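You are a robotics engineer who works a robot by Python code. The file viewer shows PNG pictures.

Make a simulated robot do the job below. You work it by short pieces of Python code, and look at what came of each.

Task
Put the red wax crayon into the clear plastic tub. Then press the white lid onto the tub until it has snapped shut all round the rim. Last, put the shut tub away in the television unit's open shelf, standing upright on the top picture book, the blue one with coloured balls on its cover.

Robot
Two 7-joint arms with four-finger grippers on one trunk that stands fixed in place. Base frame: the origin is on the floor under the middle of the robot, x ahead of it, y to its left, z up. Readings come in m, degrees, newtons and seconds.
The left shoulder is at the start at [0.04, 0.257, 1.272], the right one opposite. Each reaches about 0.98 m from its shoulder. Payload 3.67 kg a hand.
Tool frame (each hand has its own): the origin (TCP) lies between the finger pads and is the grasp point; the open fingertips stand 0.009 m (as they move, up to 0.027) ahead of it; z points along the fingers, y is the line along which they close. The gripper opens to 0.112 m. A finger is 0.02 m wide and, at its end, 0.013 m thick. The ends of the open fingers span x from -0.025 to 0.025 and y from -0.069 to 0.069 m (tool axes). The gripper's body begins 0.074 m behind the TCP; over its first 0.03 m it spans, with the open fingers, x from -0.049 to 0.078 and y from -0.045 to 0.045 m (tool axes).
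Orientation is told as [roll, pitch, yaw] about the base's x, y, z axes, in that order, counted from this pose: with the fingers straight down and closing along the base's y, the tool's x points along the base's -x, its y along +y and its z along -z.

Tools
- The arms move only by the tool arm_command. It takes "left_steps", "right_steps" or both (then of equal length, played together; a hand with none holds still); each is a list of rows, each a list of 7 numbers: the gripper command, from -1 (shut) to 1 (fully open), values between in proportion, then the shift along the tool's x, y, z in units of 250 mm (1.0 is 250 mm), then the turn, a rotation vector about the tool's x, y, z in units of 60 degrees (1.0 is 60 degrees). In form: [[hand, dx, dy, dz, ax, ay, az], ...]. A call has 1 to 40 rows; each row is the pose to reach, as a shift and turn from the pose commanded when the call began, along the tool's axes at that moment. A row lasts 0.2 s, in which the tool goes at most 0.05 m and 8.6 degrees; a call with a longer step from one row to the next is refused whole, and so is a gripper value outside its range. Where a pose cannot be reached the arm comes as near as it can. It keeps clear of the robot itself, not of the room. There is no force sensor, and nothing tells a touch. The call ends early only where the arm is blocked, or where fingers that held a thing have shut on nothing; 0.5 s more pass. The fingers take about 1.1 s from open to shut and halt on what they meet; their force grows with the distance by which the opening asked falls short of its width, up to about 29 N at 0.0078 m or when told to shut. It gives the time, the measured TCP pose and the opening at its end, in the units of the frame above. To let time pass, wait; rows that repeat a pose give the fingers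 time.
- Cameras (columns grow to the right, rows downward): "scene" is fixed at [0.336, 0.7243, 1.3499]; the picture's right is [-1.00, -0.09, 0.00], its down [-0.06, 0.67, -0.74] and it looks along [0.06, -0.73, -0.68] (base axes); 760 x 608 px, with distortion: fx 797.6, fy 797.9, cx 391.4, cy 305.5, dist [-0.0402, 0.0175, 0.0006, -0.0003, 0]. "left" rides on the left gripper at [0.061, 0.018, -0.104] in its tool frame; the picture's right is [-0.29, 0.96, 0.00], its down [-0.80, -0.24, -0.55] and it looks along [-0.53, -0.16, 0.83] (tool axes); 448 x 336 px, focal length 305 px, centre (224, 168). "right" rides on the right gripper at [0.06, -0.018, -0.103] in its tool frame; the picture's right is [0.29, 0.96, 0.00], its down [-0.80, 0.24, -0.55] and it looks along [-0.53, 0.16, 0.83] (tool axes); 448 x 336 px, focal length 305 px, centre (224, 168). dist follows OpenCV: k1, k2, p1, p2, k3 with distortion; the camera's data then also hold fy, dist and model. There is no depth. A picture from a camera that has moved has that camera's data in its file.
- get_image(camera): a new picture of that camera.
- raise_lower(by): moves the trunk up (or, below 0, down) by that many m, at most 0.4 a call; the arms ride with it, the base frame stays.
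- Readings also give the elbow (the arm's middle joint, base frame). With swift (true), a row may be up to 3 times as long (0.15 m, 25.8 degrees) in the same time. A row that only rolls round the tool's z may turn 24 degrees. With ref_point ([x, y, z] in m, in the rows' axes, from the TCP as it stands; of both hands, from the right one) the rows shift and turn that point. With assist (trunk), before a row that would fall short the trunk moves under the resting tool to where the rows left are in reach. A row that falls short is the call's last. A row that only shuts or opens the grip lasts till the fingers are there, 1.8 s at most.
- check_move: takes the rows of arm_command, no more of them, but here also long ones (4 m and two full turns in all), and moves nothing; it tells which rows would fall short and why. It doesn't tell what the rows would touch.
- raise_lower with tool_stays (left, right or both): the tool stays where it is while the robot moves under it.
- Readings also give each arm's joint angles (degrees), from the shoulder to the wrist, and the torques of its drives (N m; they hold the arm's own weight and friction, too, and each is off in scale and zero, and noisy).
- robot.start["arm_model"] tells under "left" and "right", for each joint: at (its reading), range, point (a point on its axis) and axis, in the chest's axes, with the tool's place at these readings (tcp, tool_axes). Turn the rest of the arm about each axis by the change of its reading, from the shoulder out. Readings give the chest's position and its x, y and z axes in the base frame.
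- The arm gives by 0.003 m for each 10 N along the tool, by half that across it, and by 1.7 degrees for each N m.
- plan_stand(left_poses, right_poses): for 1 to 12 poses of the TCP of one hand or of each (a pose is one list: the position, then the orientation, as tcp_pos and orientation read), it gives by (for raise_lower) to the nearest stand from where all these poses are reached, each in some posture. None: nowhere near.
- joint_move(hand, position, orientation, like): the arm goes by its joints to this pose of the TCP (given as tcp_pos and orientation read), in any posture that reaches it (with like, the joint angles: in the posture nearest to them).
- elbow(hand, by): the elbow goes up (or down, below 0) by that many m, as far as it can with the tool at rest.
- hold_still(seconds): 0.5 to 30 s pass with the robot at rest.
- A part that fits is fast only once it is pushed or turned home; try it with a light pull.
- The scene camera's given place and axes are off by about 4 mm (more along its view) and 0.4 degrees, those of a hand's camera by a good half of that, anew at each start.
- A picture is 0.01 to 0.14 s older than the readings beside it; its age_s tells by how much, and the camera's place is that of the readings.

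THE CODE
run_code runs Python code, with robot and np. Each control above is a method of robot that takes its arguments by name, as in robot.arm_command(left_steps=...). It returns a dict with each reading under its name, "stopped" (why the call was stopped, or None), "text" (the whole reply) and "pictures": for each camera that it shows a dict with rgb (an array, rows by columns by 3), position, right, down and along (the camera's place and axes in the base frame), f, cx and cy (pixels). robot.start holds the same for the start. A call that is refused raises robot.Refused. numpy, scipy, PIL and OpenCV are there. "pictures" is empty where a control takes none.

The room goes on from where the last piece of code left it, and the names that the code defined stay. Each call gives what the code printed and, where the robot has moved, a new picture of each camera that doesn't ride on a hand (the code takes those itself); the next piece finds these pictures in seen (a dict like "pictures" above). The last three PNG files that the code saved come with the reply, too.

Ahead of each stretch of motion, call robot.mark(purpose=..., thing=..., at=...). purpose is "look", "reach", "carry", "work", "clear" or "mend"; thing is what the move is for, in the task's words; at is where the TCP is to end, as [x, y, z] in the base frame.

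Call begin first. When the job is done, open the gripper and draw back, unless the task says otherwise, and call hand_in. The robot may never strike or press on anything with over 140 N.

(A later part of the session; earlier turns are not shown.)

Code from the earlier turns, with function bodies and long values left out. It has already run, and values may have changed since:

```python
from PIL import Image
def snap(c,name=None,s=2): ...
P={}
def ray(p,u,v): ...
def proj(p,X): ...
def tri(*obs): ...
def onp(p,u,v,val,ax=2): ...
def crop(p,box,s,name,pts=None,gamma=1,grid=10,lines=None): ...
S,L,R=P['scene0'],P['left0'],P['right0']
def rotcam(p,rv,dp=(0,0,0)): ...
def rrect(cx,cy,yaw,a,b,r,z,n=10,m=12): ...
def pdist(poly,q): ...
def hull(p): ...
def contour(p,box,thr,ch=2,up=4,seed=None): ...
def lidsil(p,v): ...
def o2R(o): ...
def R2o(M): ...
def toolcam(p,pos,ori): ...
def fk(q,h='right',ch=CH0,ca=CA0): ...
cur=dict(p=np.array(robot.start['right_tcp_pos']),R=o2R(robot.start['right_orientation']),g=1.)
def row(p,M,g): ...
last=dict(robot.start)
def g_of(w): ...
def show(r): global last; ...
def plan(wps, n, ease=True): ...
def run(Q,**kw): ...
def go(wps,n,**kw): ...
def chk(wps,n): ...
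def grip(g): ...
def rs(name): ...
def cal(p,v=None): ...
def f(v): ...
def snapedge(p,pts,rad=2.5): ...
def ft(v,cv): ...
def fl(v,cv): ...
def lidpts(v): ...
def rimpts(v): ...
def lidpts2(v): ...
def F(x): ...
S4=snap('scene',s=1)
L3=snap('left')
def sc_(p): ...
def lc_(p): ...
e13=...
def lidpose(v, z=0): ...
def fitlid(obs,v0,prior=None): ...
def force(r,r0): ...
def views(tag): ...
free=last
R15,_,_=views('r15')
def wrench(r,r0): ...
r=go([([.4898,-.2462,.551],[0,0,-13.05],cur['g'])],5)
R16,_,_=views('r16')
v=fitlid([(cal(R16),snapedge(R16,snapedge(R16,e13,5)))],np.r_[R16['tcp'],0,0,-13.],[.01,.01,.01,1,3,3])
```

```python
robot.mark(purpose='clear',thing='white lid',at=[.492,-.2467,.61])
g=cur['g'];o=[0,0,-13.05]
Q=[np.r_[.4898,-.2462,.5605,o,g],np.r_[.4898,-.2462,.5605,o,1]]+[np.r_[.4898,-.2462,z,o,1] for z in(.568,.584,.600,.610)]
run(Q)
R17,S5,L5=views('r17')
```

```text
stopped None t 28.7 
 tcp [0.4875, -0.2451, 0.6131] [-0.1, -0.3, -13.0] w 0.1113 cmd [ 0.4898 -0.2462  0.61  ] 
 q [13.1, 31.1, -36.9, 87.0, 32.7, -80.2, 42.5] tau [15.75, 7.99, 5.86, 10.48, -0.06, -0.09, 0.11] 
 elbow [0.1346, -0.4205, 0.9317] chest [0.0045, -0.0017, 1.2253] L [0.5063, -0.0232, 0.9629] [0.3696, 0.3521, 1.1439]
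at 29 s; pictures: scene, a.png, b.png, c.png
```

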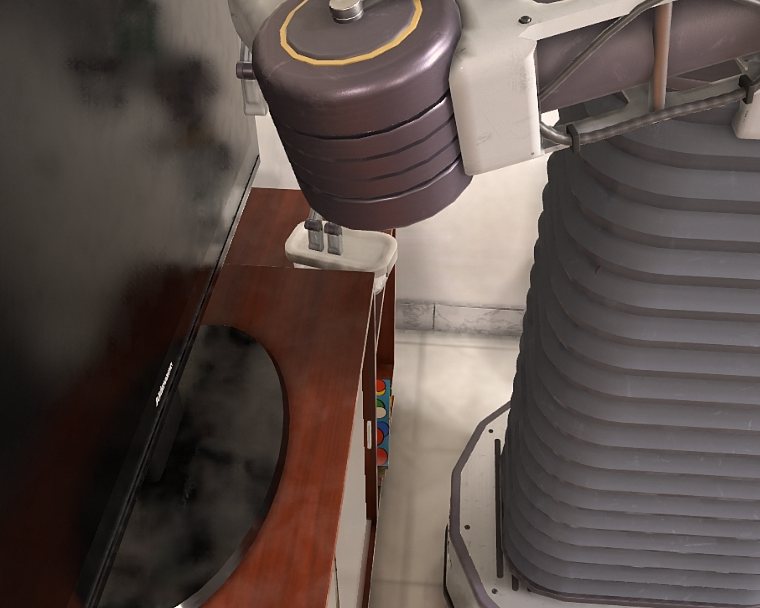

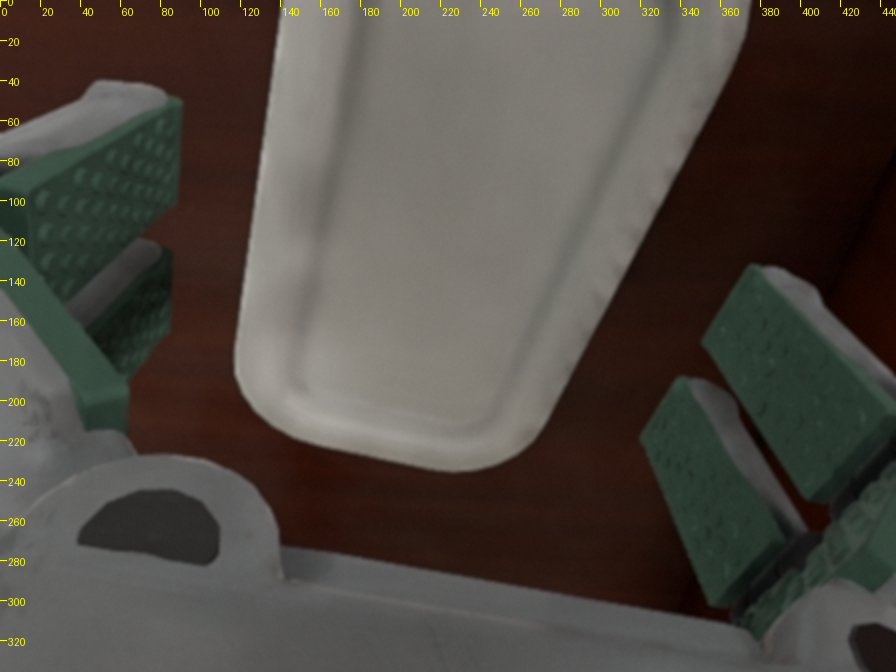

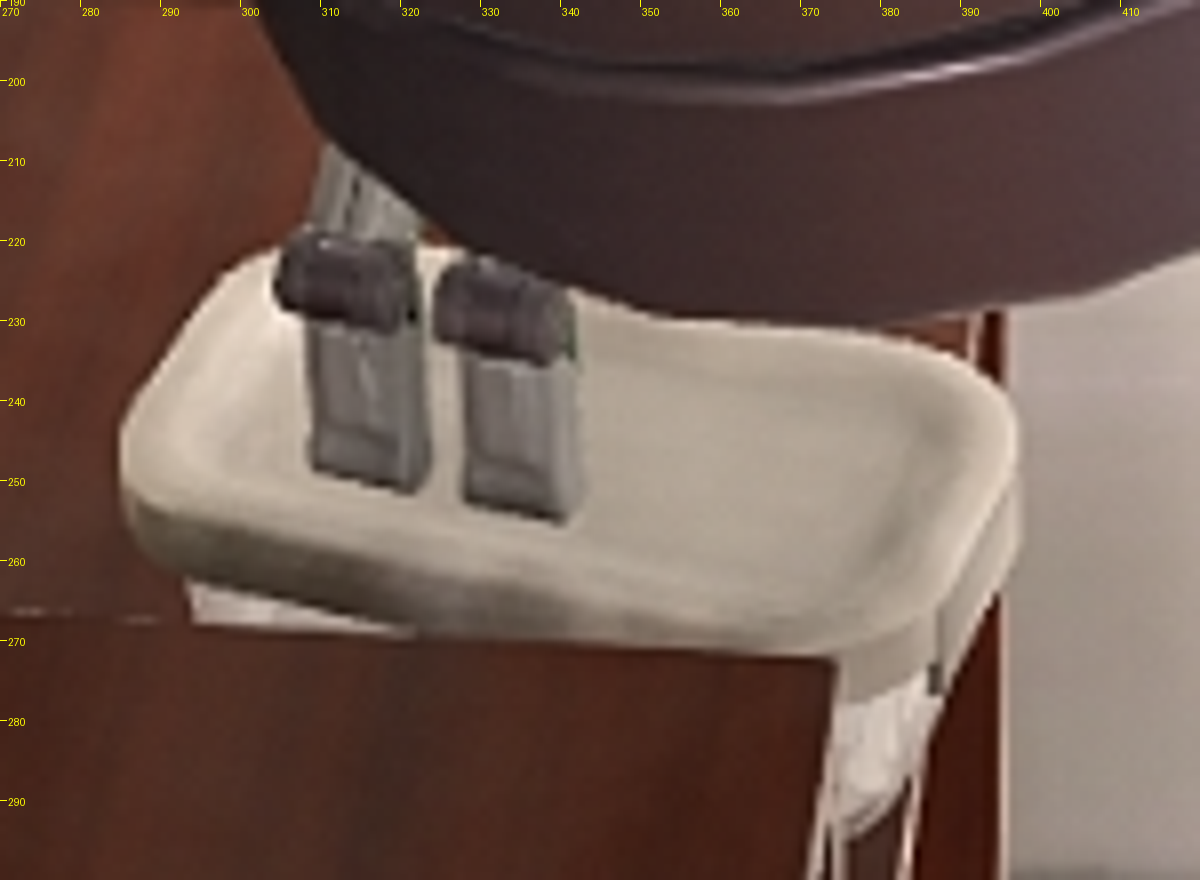

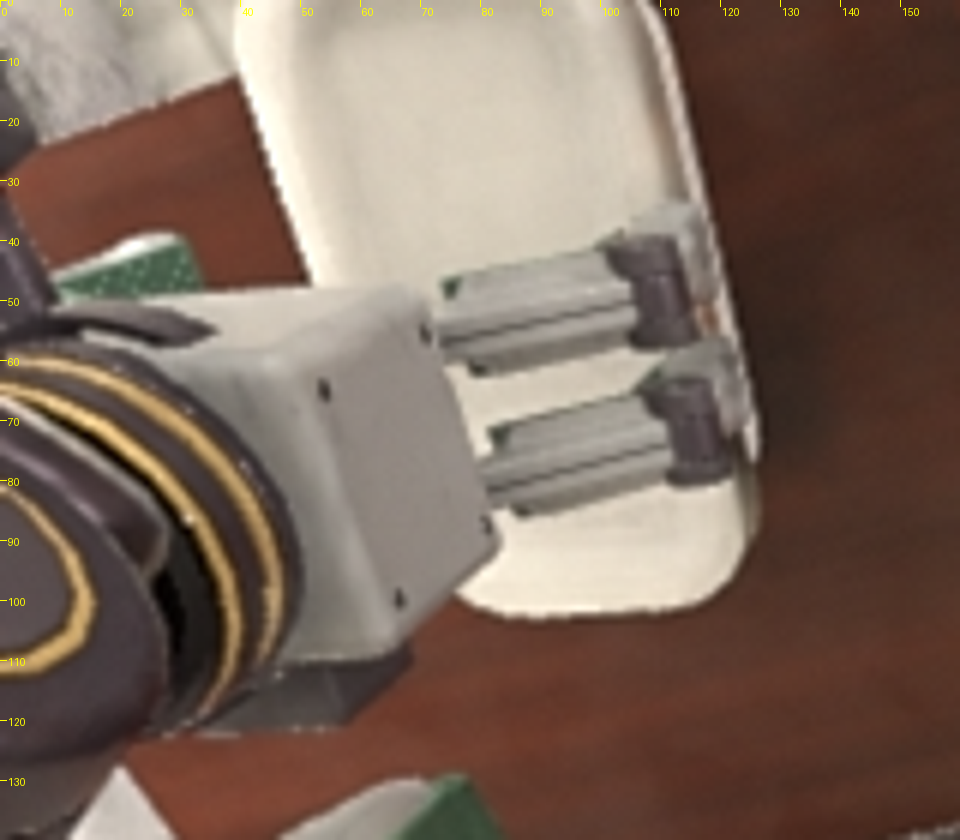

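```python
e17=snapedge(R17,np.array([[278,15],[266,110],[253,215],[240,310],[234,365],[248,405],[285,434],[340,451],[395,464],[450,472],[505,462],[540,432],[580,355],[635,245],[690,138],[735,55],[750,15]])/2)
v17=fitlid([(cal(R17),e17)],np.r_[.49,-.246,.567,0,0,-13.])
def strip(ps,box,s,name,gamma=1):
    ims=[Image.fromarray((255*(p['rgb']/255.)**gamma).astype(np.uint8)).crop(box).resize(((box[2]-box[0])*s,(box[3]-box[1])*s),Image.BICUBIC) for p in ps]
    Image.fromarray(np.hstack([np.array(i) for i in ims])).save(name+'.png')
ps=[S4,P['r14s'],P['r15s'],P['r16s'],P['r17s']]
strip(ps,(372,222,404,298),9,'a');strip(ps,(278,200,310,270),9,'b')
strip([L3,P['r14l'],P['r15l'],P['r16l'],P['r17l']],(90,75,132,115),7,'c')
```

```text
[  0.4891  -0.2454   0.568    0.3451  -0.2746 -13.4192] sd [0.0006 0.0003 0.0003 0.5822 0.4048 0.1518] res 0.12
at 29 s; pictures: a.png, b.png, c.png
```

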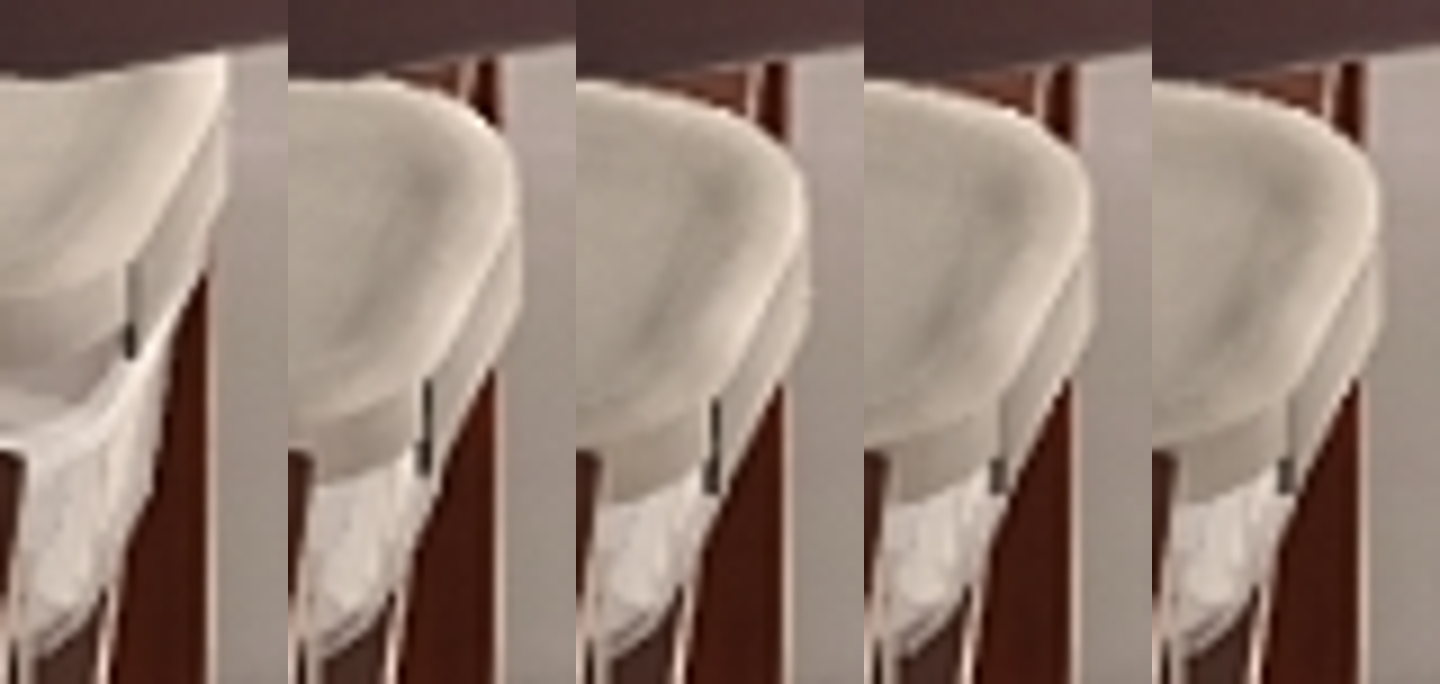

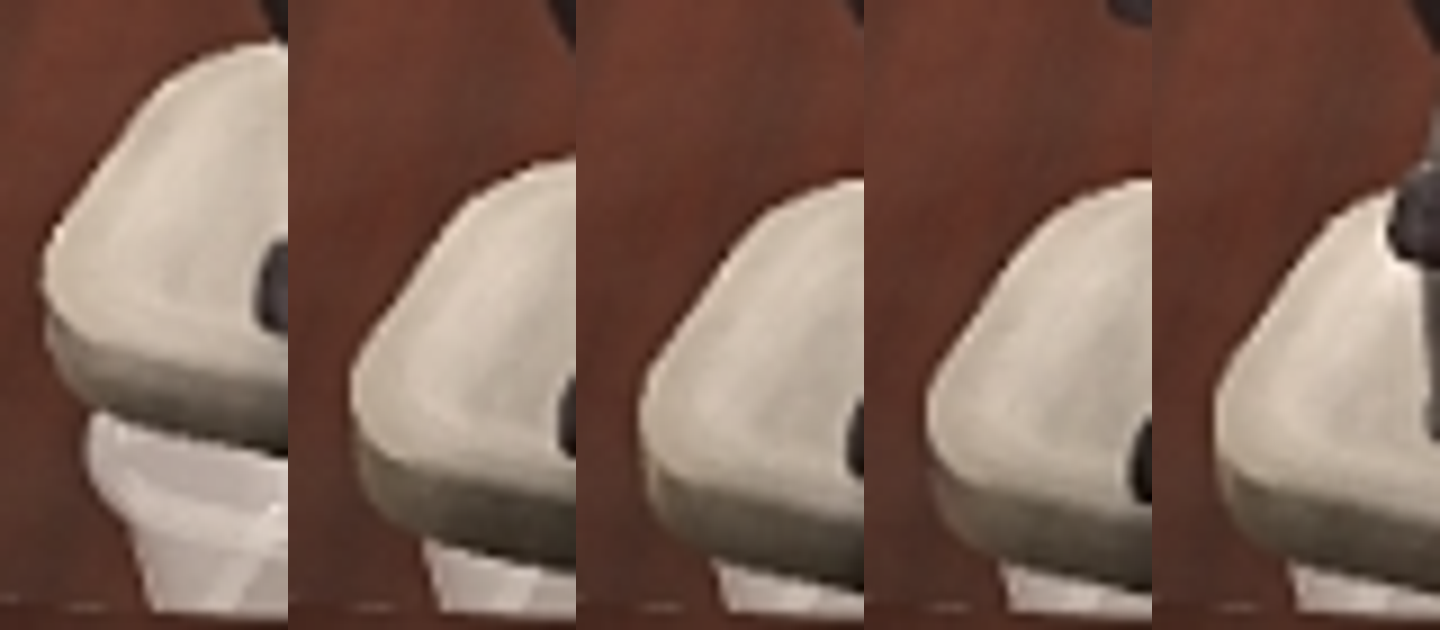

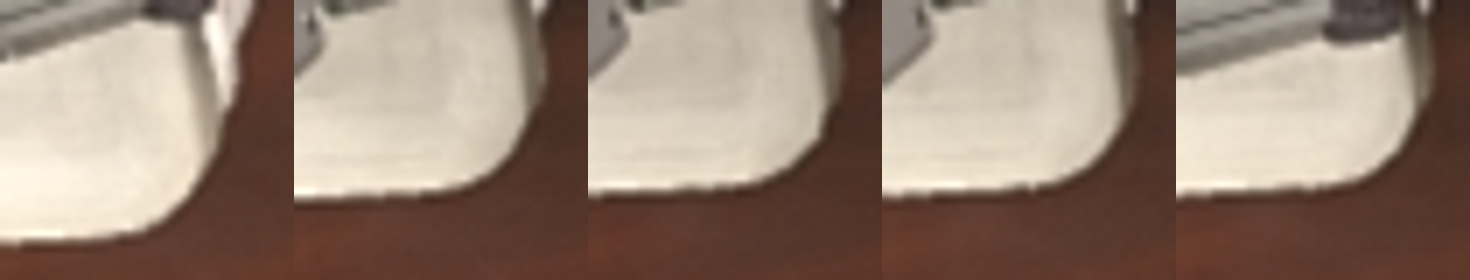

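```python
print('TV corner',tri((sc_(S),259.7,156),(lc_(L),101,154)))
print(onp(sc_(S),236.5,0,.585,0),onp(sc_(S),259.7,156,.585,0),onp(sc_(S),90,606,.585,0))
x,M,pts,axs=fk(last['right_joint angles'],ch=np.array(last['chest position']));off=np.array(last['right_tcp_pos'])-x;print(pts+off,axs[5])
w=pts[5]+off;a=axs[5];b=np.cross(a,[0,0,1]);b/=np.linalg.norm(b);c=np.cross(a,b);t=np.linspace(0,6.28,60)[:,None]
W=np.r_[w-a*.04+.04*(b*np.cos(t)+c*np.sin(t)),w+[0,0,-.06]+.045*np.c_[np.cos(t),np.sin(t),0*t]]
crop(lc_(L5),(0,0,200,200),5,'c',W,gamma=.7)
```

```text
TV corner (array([ 0.589 , -0.2036,  0.7497]), [[1.2, 0.5], [0.4, 1.3]])
[ 0.585  -0.1666  0.9839] [ 0.585  -0.1835  0.7633] [0.585  0.4573 0.7641]
[[ 0.0423 -0.1807  1.224 ]
 [ 0.0422 -0.2562  1.224 ]
 [ 0.0627 -0.3106  1.136 ]
 [ 0.1378 -0.4211  0.927 ]
 [ 0.2524 -0.3765  0.8792]
 [ 0.4856 -0.2446  0.8346]
 [ 0.4861 -0.2447  0.7796]] [ 0.4937 -0.8696  0.0065]
at 29 s; pictures: c.png
```

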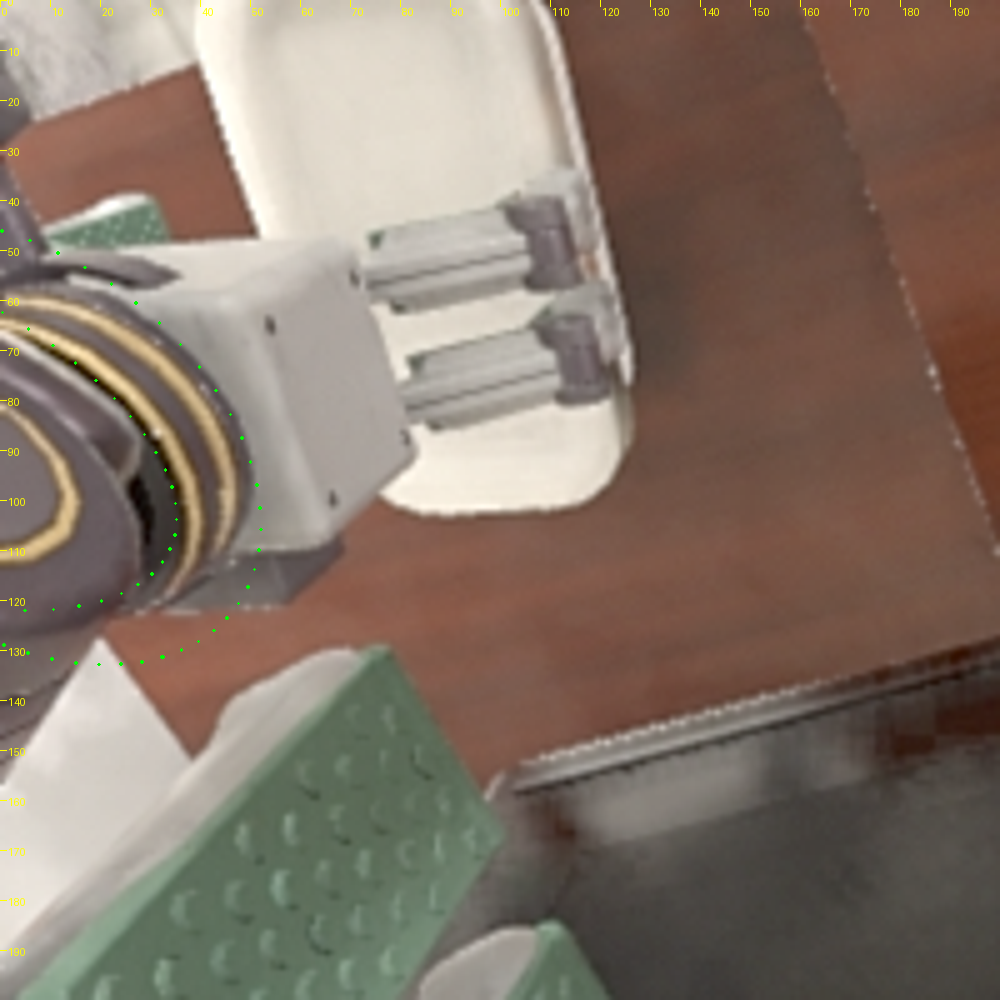

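```python
C0=np.array([.4897,-.2458]);U=np.array([np.cos(np.radians(-13.3)),np.sin(np.radians(-13.3))])
def at(s,z): return np.r_[C0+s*U,z]
robot.mark(purpose='work',thing='white lid',at=at(.034,.594).tolist())
free=last
Q=plan([(at(.034,.604),[0,4,-13.3],-1)],6);Q[:,6]=-1
Q=list(Q)+[np.r_[at(.034,z),0,4,-13.3,-1] for z in(.598,.593,.588,.584,.581,.579)]
r=run(Q);print(force(r,free),wrench(r,free))
R18,_,_=views('r18')
```

```text
stopped None t 31.3 
 tcp [0.5228, -0.2538, 0.592] [0.0, 2.7, -13.4] w 0.0 cmd [ 0.5228 -0.2536  0.579 ] 
 q [19.6, 26.2, -37.0, 73.7, 34.9, -79.4, 36.9] tau [10.35, 4.75, 0.29, 3.35, -0.42, 1.5, 0.08] 
 elbow [0.1739, -0.3953, 0.9284] chest [0.0041, 0.0004, 1.225] L [0.5061, -0.0228, 0.9632] [0.3696, 0.3521, 1.1439]
16.1 [-15.63  -5.84  29.61   0.93  -2.14  -0.12]
at 31 s; pictures: scene, a.png, b.png, c.png
```

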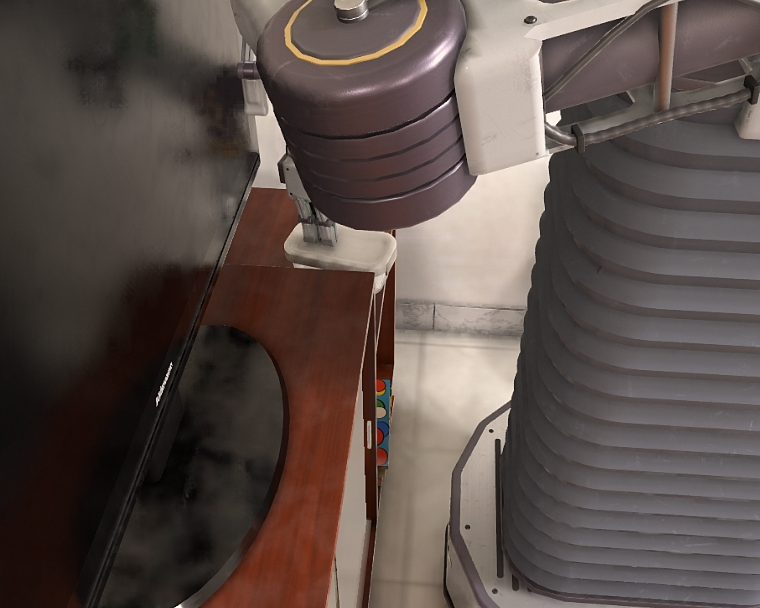

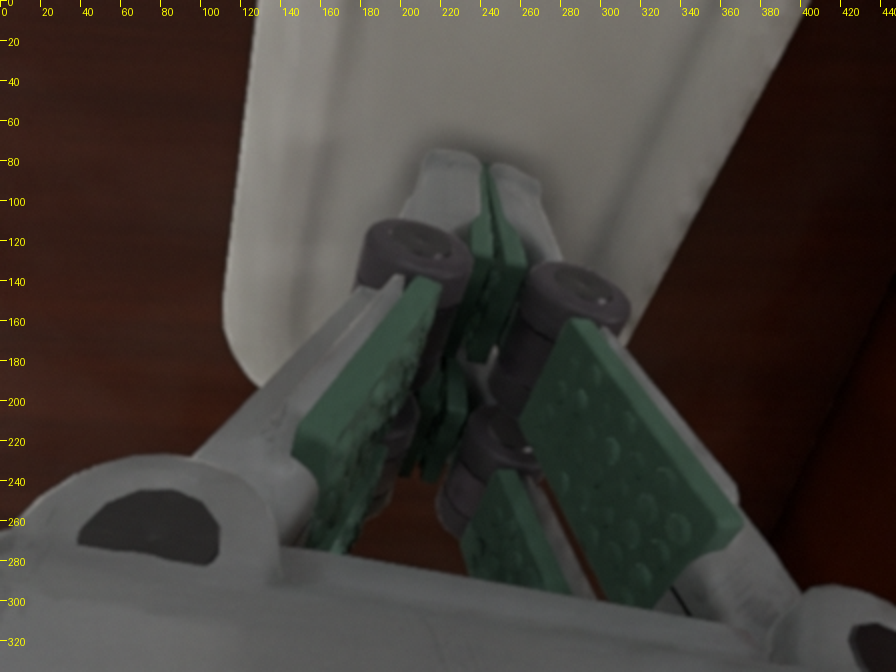

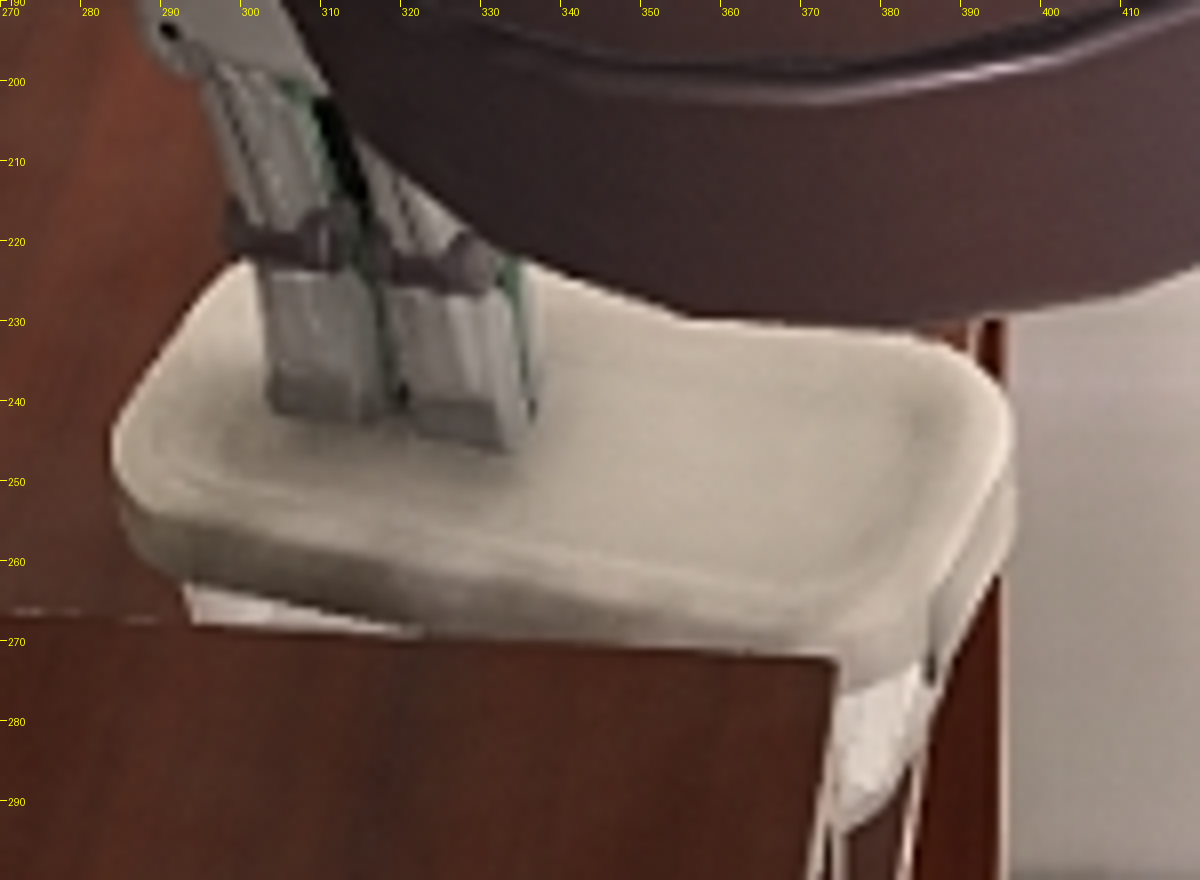

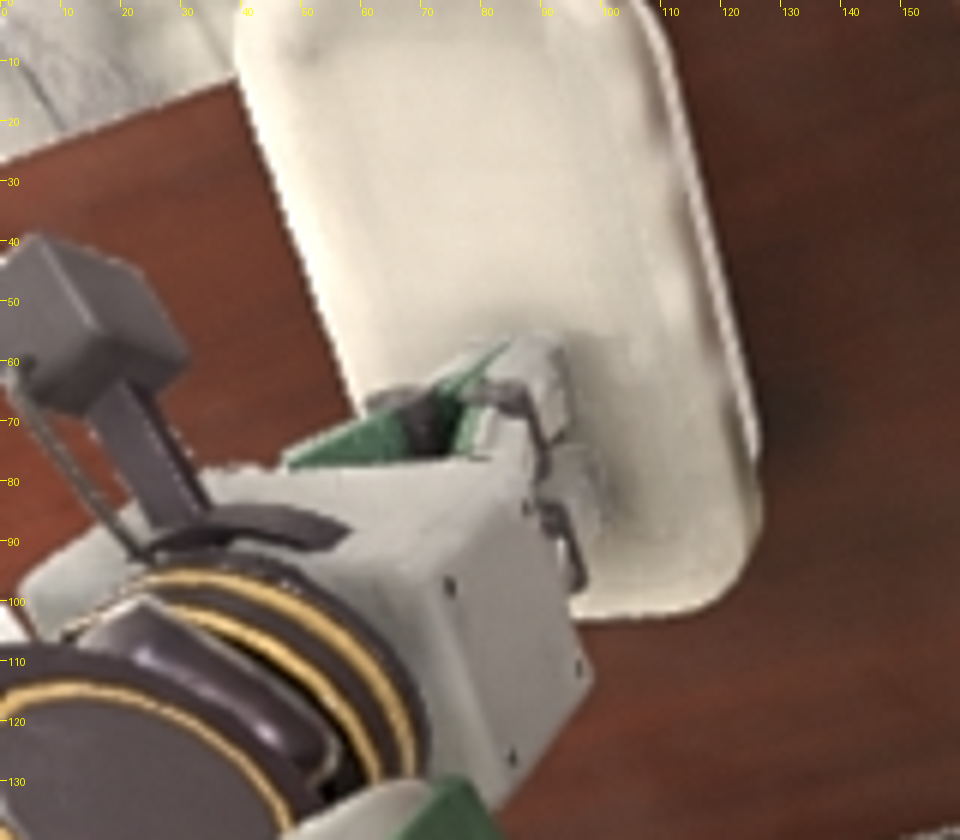

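```python
def avg(c,n=6):
    ps=[robot.get_image(camera=c)['pictures'][c] for _ in range(n)];p=dict(ps[0]);p['rgb']=np.mean([q['rgb'] for q in ps],0).round().astype(np.uint8);return p
def vedge(p,u,v0,v1,sgn):
    a=(p['rgb'][v0:v1,u-1:u+2,1].astype(float)/255)**2;a=a.mean(1);d=np.clip(sgn*np.diff(a),0,None);d=np.clip(d-.15*d.max(),0,None);return round(float((d*(np.arange(len(d))+v0+1)).sum()/d.sum()),2)
def hedge(p,v,u0,u1,sgn):
    a=(p['rgb'][v-1:v+2,u0:u1,1].astype(float)/255)**2;a=a.mean(0);d=np.clip(sgn*np.diff(a),0,None);d=np.clip(d-.15*d.max(),0,None);return round(float((d*(np.arange(len(d))+u0+1)).sum()/d.sum()),2)
def meas(p): return dict(farskirt=vedge(p,299,260,267,1),farU=hedge(p,245,280,289,1),tubfarU=hedge(p,266,290,298,1),nearskirt=vedge(p,379,272,281,1),neartop=vedge(p,388,231,238,1),tubbot=vedge(p,379,288,298,-1))
P['r18s']=avg('scene')
for k in('r14s','r15s','r16s','r17s','r18s'):print(k,meas(P[k]))
print(vedge(S,379,288,298,-1),hedge(S,266,290,298,1))
strip([S,P['r15s'],P['r16s'],P['r17s'],P['r18s']],(372,222,404,298),9,'a')
print([k for k in robot.get_image(camera='scene')])
```

```text
r14s {'farskirt': 262.0, 'farU': 285.24, 'tubfarU': 294.91, 'nearskirt': 275.22, 'neartop': 232.35, 'tubbot': 290.92}
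r15s {'farskirt': 263.99, 'farU': 285.1, 'tubfarU': 294.76, 'nearskirt': 277.38, 'neartop': 234.1, 'tubbot': 290.82}
r16s {'farskirt': 264.35, 'farU': 285.0, 'tubfarU': 294.16, 'nearskirt': 277.28, 'neartop': 234.1, 'tubbot': 290.56}
r17s {'farskirt': 264.3, 'farU': 285.0, 'tubfarU': 294.1, 'nearskirt': 277.23, 'neartop': 234.12, 'tubbot': 290.59}
r18s {'farskirt': 264.49, 'farU': 284.0, 'tubfarU': 294.07, 'nearskirt': 275.72, 'neartop': 233.37, 'tubbot': 290.27}
290.65 294.81
['stopped', 'text', 'taken', 'pictures']
at 31 s; pictures: a.png
```

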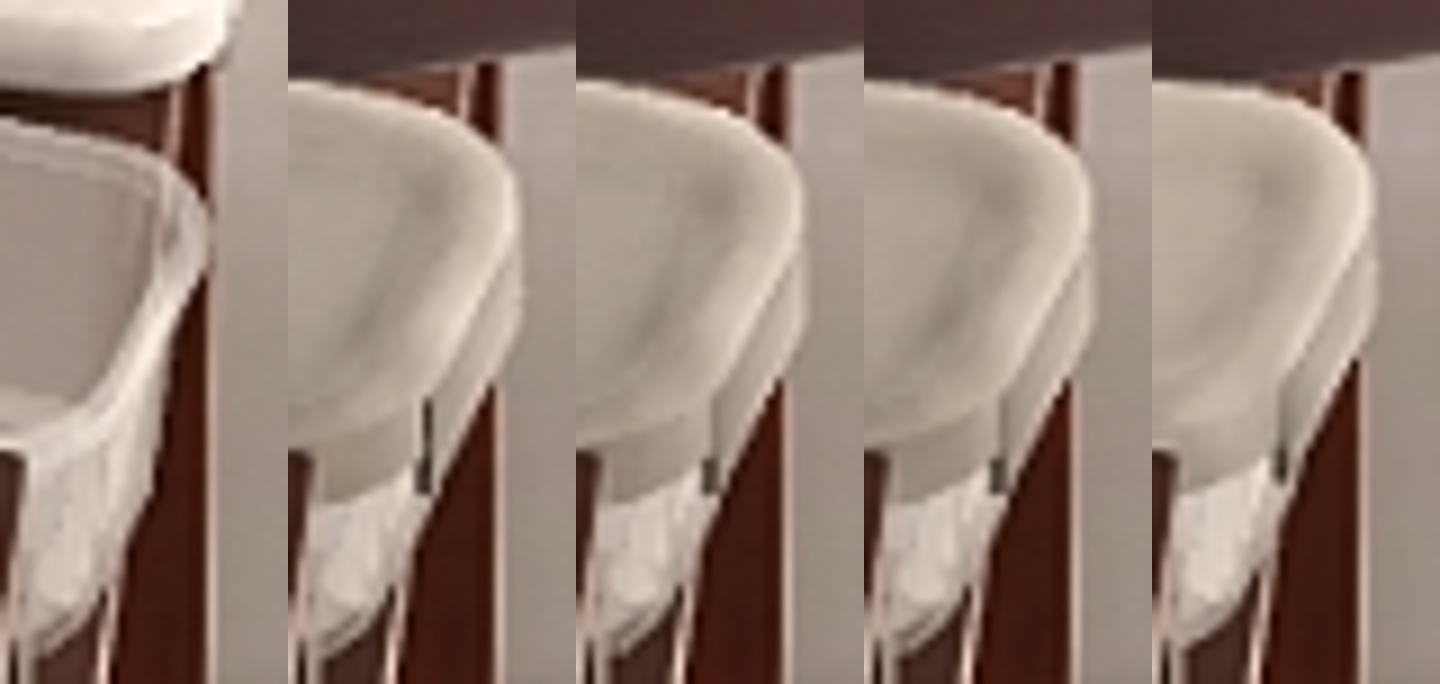

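```python
r=run([np.r_[at(s,z),0,4,-13.3,-1] for s,z in((.0325,.578),(.031,.576),(.0305,.573),(.030,.571))]);print(force(r,free),wrench(r,free))
R19,_,_=views('r19');P['r19s']=avg('scene');print(meas(P['r19s']))
strip([S,P['r16s'],P['r17s'],P['r18s'],P['r19s']],(372,222,404,298),9,'c')
```

```text
stopped None t 32.3 
 tcp [0.522, -0.2539, 0.5915] [0.0, 1.9, -13.5] w 0.0 cmd [ 0.5189 -0.2527  0.571 ] 
 q [19.2, 26.3, -37.0, 74.1, 34.3, -78.8, 37.3] tau [2.63, 2.89, -4.24, 0.14, 0.32, 1.67, 0.09] 
 elbow [0.1714, -0.3956, 0.9264] chest [0.0011, 0.0003, 1.2252] L [0.5057, -0.0225, 0.9635] [0.3686, 0.3521, 1.1436]
31.1 [-12.33  -8.73  42.81   0.83  -1.58  -0.1 ]
{'farskirt': 264.53, 'farU': 284.0, 'tubfarU': 293.94, 'nearskirt': 276.66, 'neartop': 234.11, 'tubbot': 290.76}
at 32 s; pictures: scene, a.png, b.png, c.png
```

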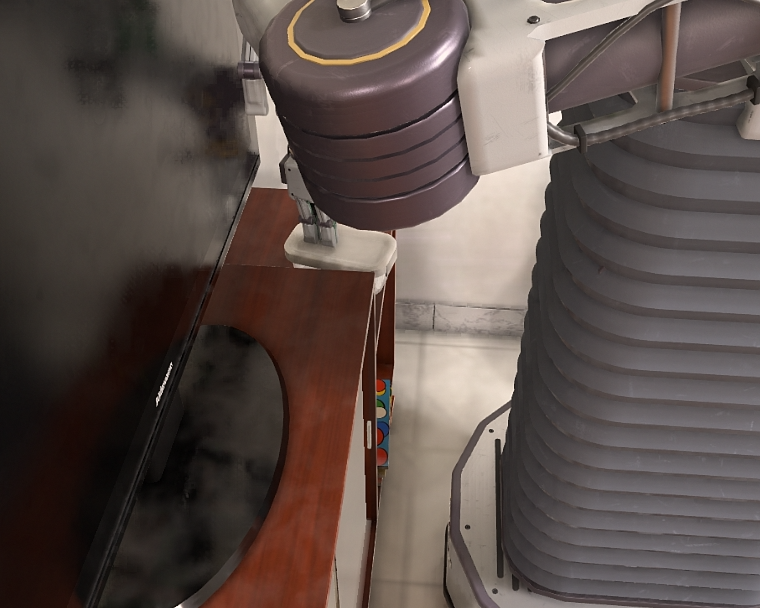

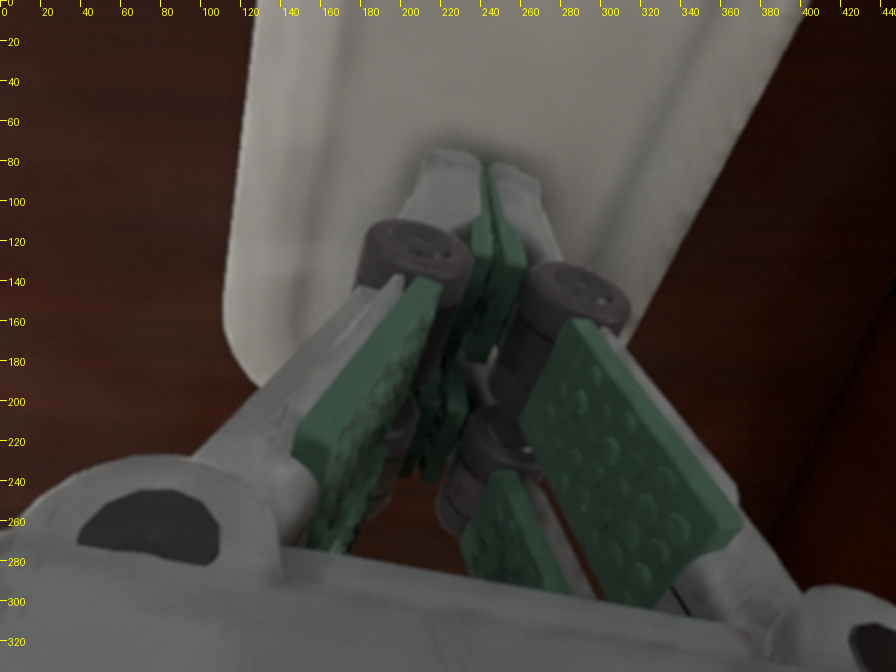

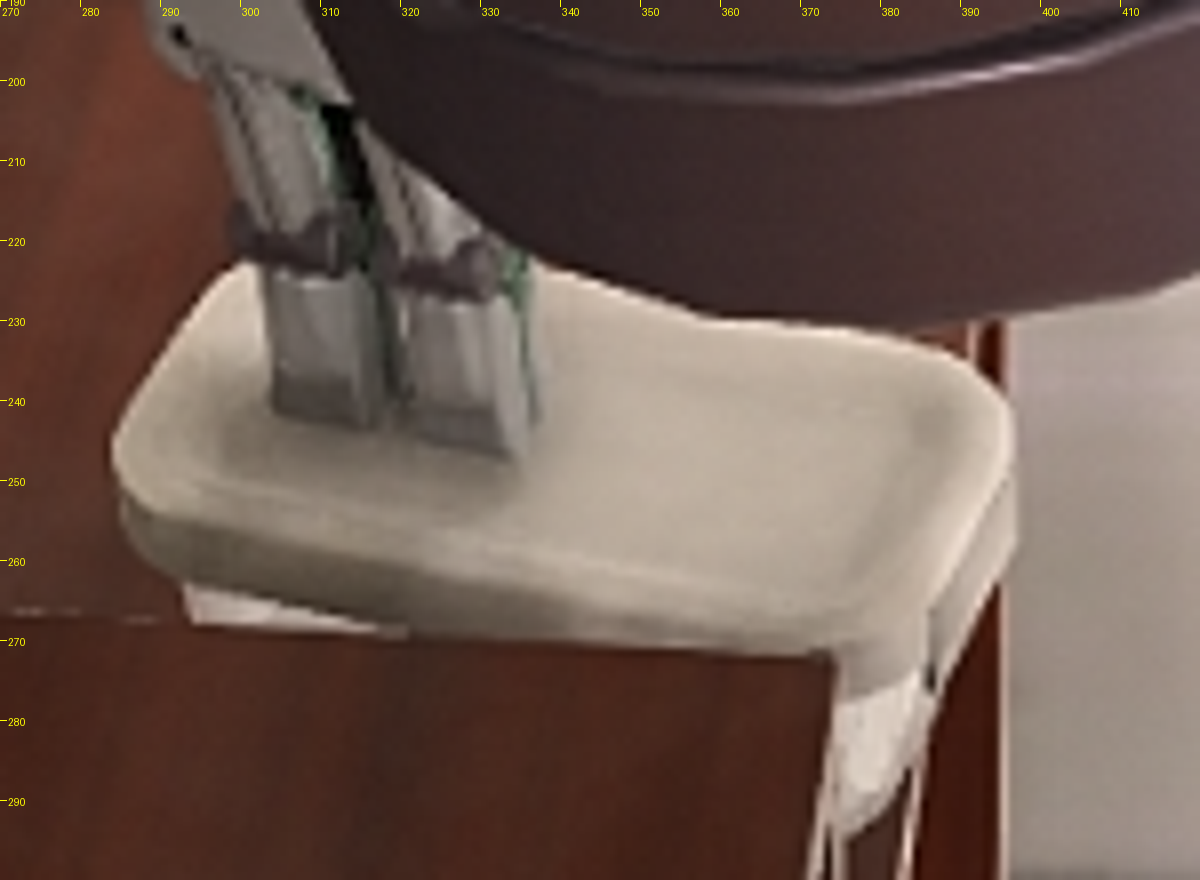

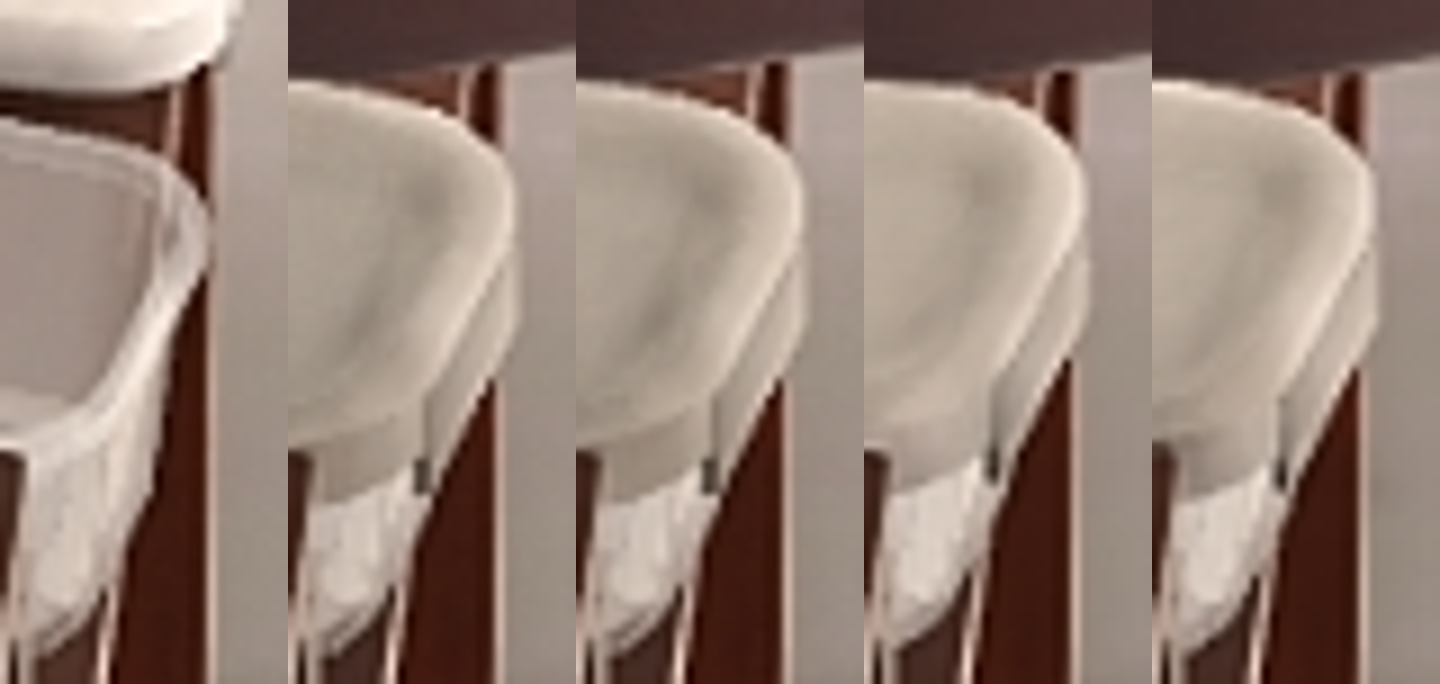

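```python
robot.mark(purpose='work',thing='white lid',at=at(-.028,.592).tolist())
K=[(.031,.585,4),(.028,.599,3.5),(.012,.605,1.8),(-.010,.605,-.8),(-.025,.600,-2.6),(-.028,.593,-3),(-.028,.587,-3),(-.0285,.581,-3),(-.029,.575,-3),(-.029,.571,-3)]
r=run([np.r_[at(s,z),0,p,-13.3,-1] for s,z,p in K]);print(force(r,free),wrench(r,free))
R20,_,_=views('r20');P['r20s']=avg('scene');print(meas(P['r20s']))
strip([S,P['r16s'],P['r17s'],P['r19s'],P['r20s']],(372,222,404,298),9,'c')
```

```text
stopped None t 34.5 
 tcp [0.4608, -0.2391, 0.5922] [-0.1, -1.9, -13.1] w 0.0 cmd [ 0.4615 -0.2391  0.571 ] 
 q [9.1, 31.0, -37.1, 88.4, 29.5, -76.8, 44.2] tau [2.62, 4.75, -3.32, -0.33, -0.74, 2.62, 0.19] 
 elbow [0.1135, -0.4222, 0.9219] chest [0.001, 0.0001, 1.2253] L [0.5058, -0.0224, 0.9635] [0.37, 0.3512, 1.144]
32.8 [-6.07 -7.15 44.54  0.83  1.65  0.07]
{'farskirt': 264.58, 'farU': 285.22, 'tubfarU': 294.77, 'nearskirt': 278.19, 'neartop': 234.93, 'tubbot': 291.28}
at 35 s; pictures: scene, a.png, b.png, c.png
```

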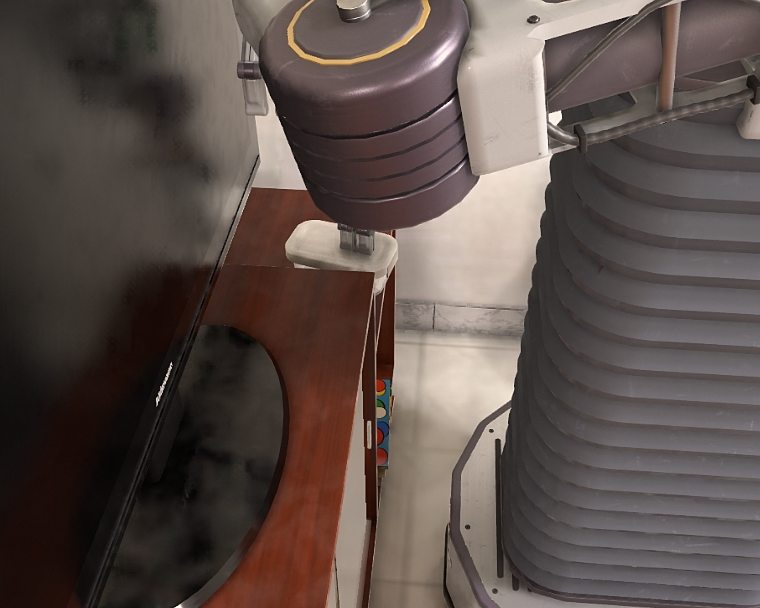

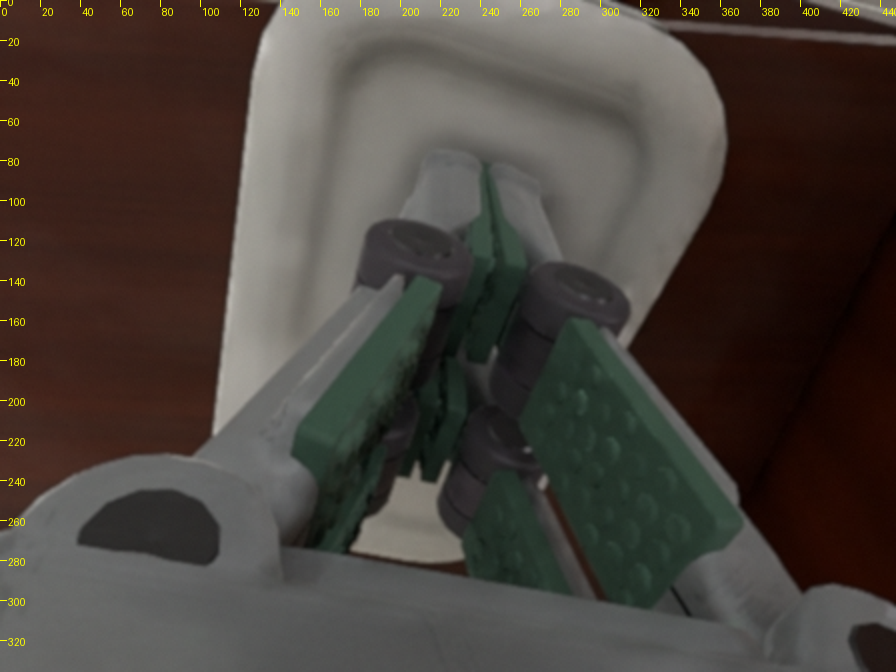

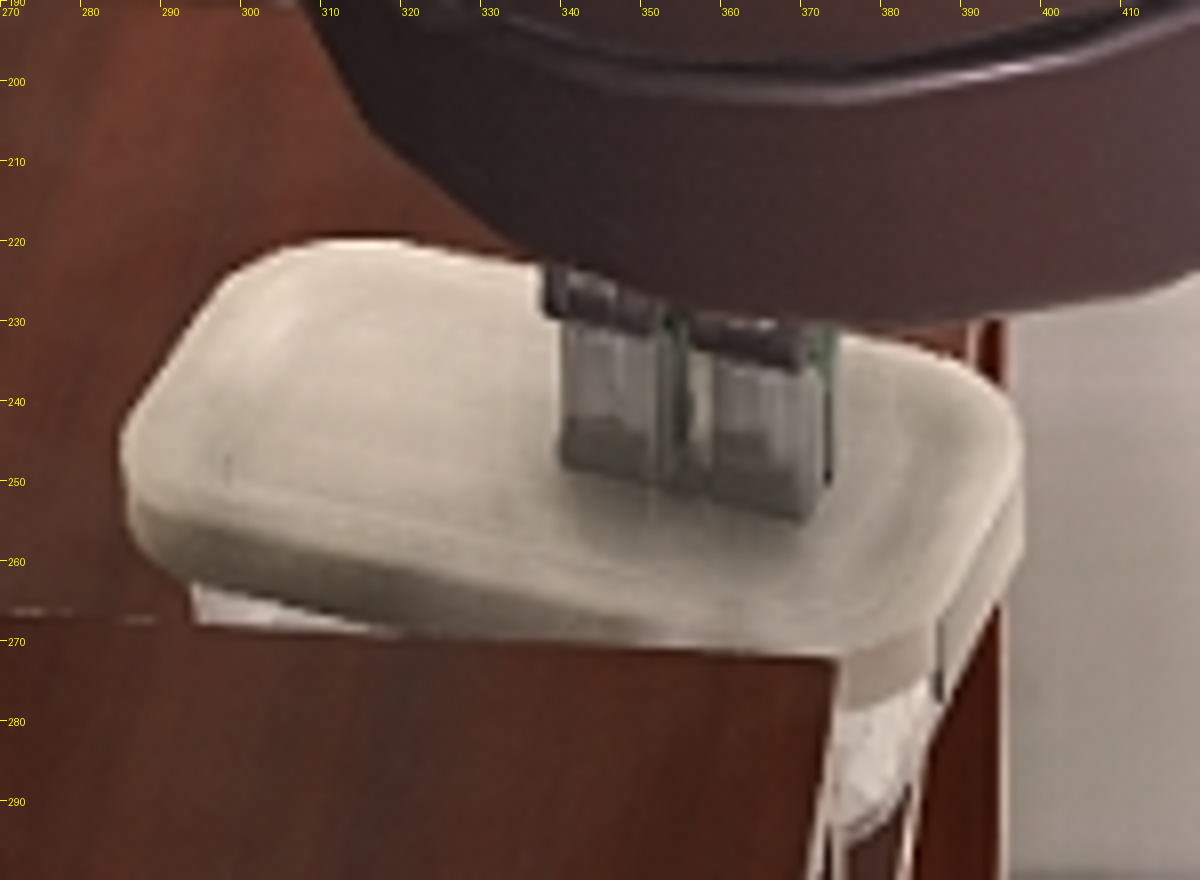

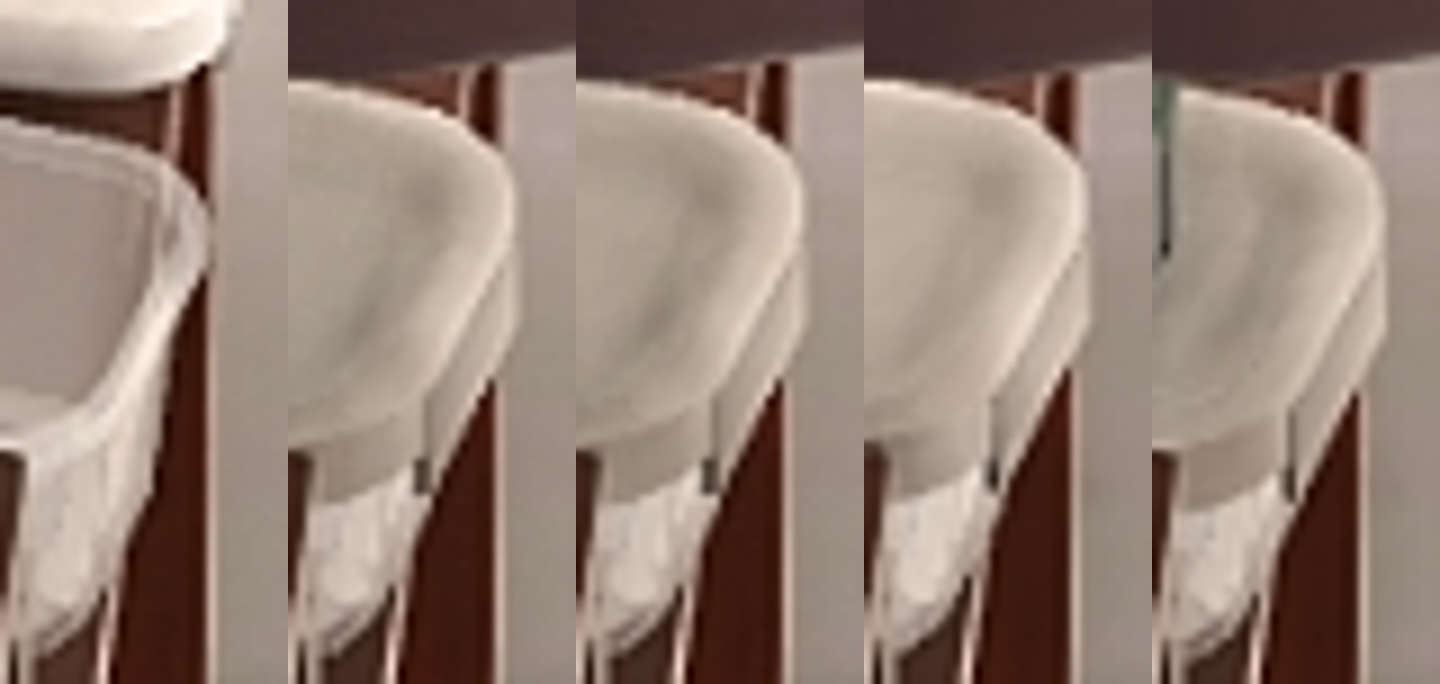

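```python
robot.mark(purpose='look',thing="television unit's open shelf",at=[.35,-.232,.605])
wps=[(at(-.032,.601),[0,-3,-13.3],-1),([.41,-.232,.61],[0,-5,-13],1),([.35,-.232,.605],[0,-8,-13],1)]
chk(wps,8)
Q=plan(wps,8);Q[:,6]=np.where(Q[:,2]>.6,1,-1);Q[3:,6]=1;print(Q[:,[0,2,6]])
run(Q)
R21=rs('r21');P['r21s']=avg('scene');print(meas(P['r21s']));P['r21l']=snap('left')
crop(R21,(0,0,448,336),3,'a',gamma=.6,grid=20);crop(P['r21s'],(270,190,420,300),8,'b');crop(P['r21l'],(0,0,160,140),6,'c')
```

```text
every row is in reach
[[ 0.4611  0.5831 -1.    ]
 [ 0.4592  0.599  -1.    ]
 [ 0.4484  0.6057  1.    ]
 [ 0.421   0.6096  1.    ]
 [ 0.3968  0.6099  1.    ]
 [ 0.3759  0.6089  1.    ]
 [ 0.3595  0.6069  1.    ]
 [ 0.35    0.605   1.    ]]
stopped None t 36.6 
 tcp [0.3479, -0.2325, 0.6087] [-0.3, -8.1, -13.1] w 0.1121 cmd [ 0.35  -0.232  0.605] 
 q [-8.3, 41.3, -37.9, 110.3, 18.6, -72.6, 57.8] tau [7.55, 8.23, 3.31, 10.17, -0.49, 0.05, 0.08] 
 elbow [0.0219, -0.4744, 0.9458] chest [0.0037, -0.0011, 1.2251] L [0.5066, -0.0228, 0.9631] [0.37, 0.3512, 1.144]
{'farskirt': 264.59, 'farU': 285.18, 'tubfarU': 294.79, 'nearskirt': 277.93, 'neartop': 234.53, 'tubbot': 291.35}
at 37 s; pictures: scene, a.png, b.png, c.png
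```

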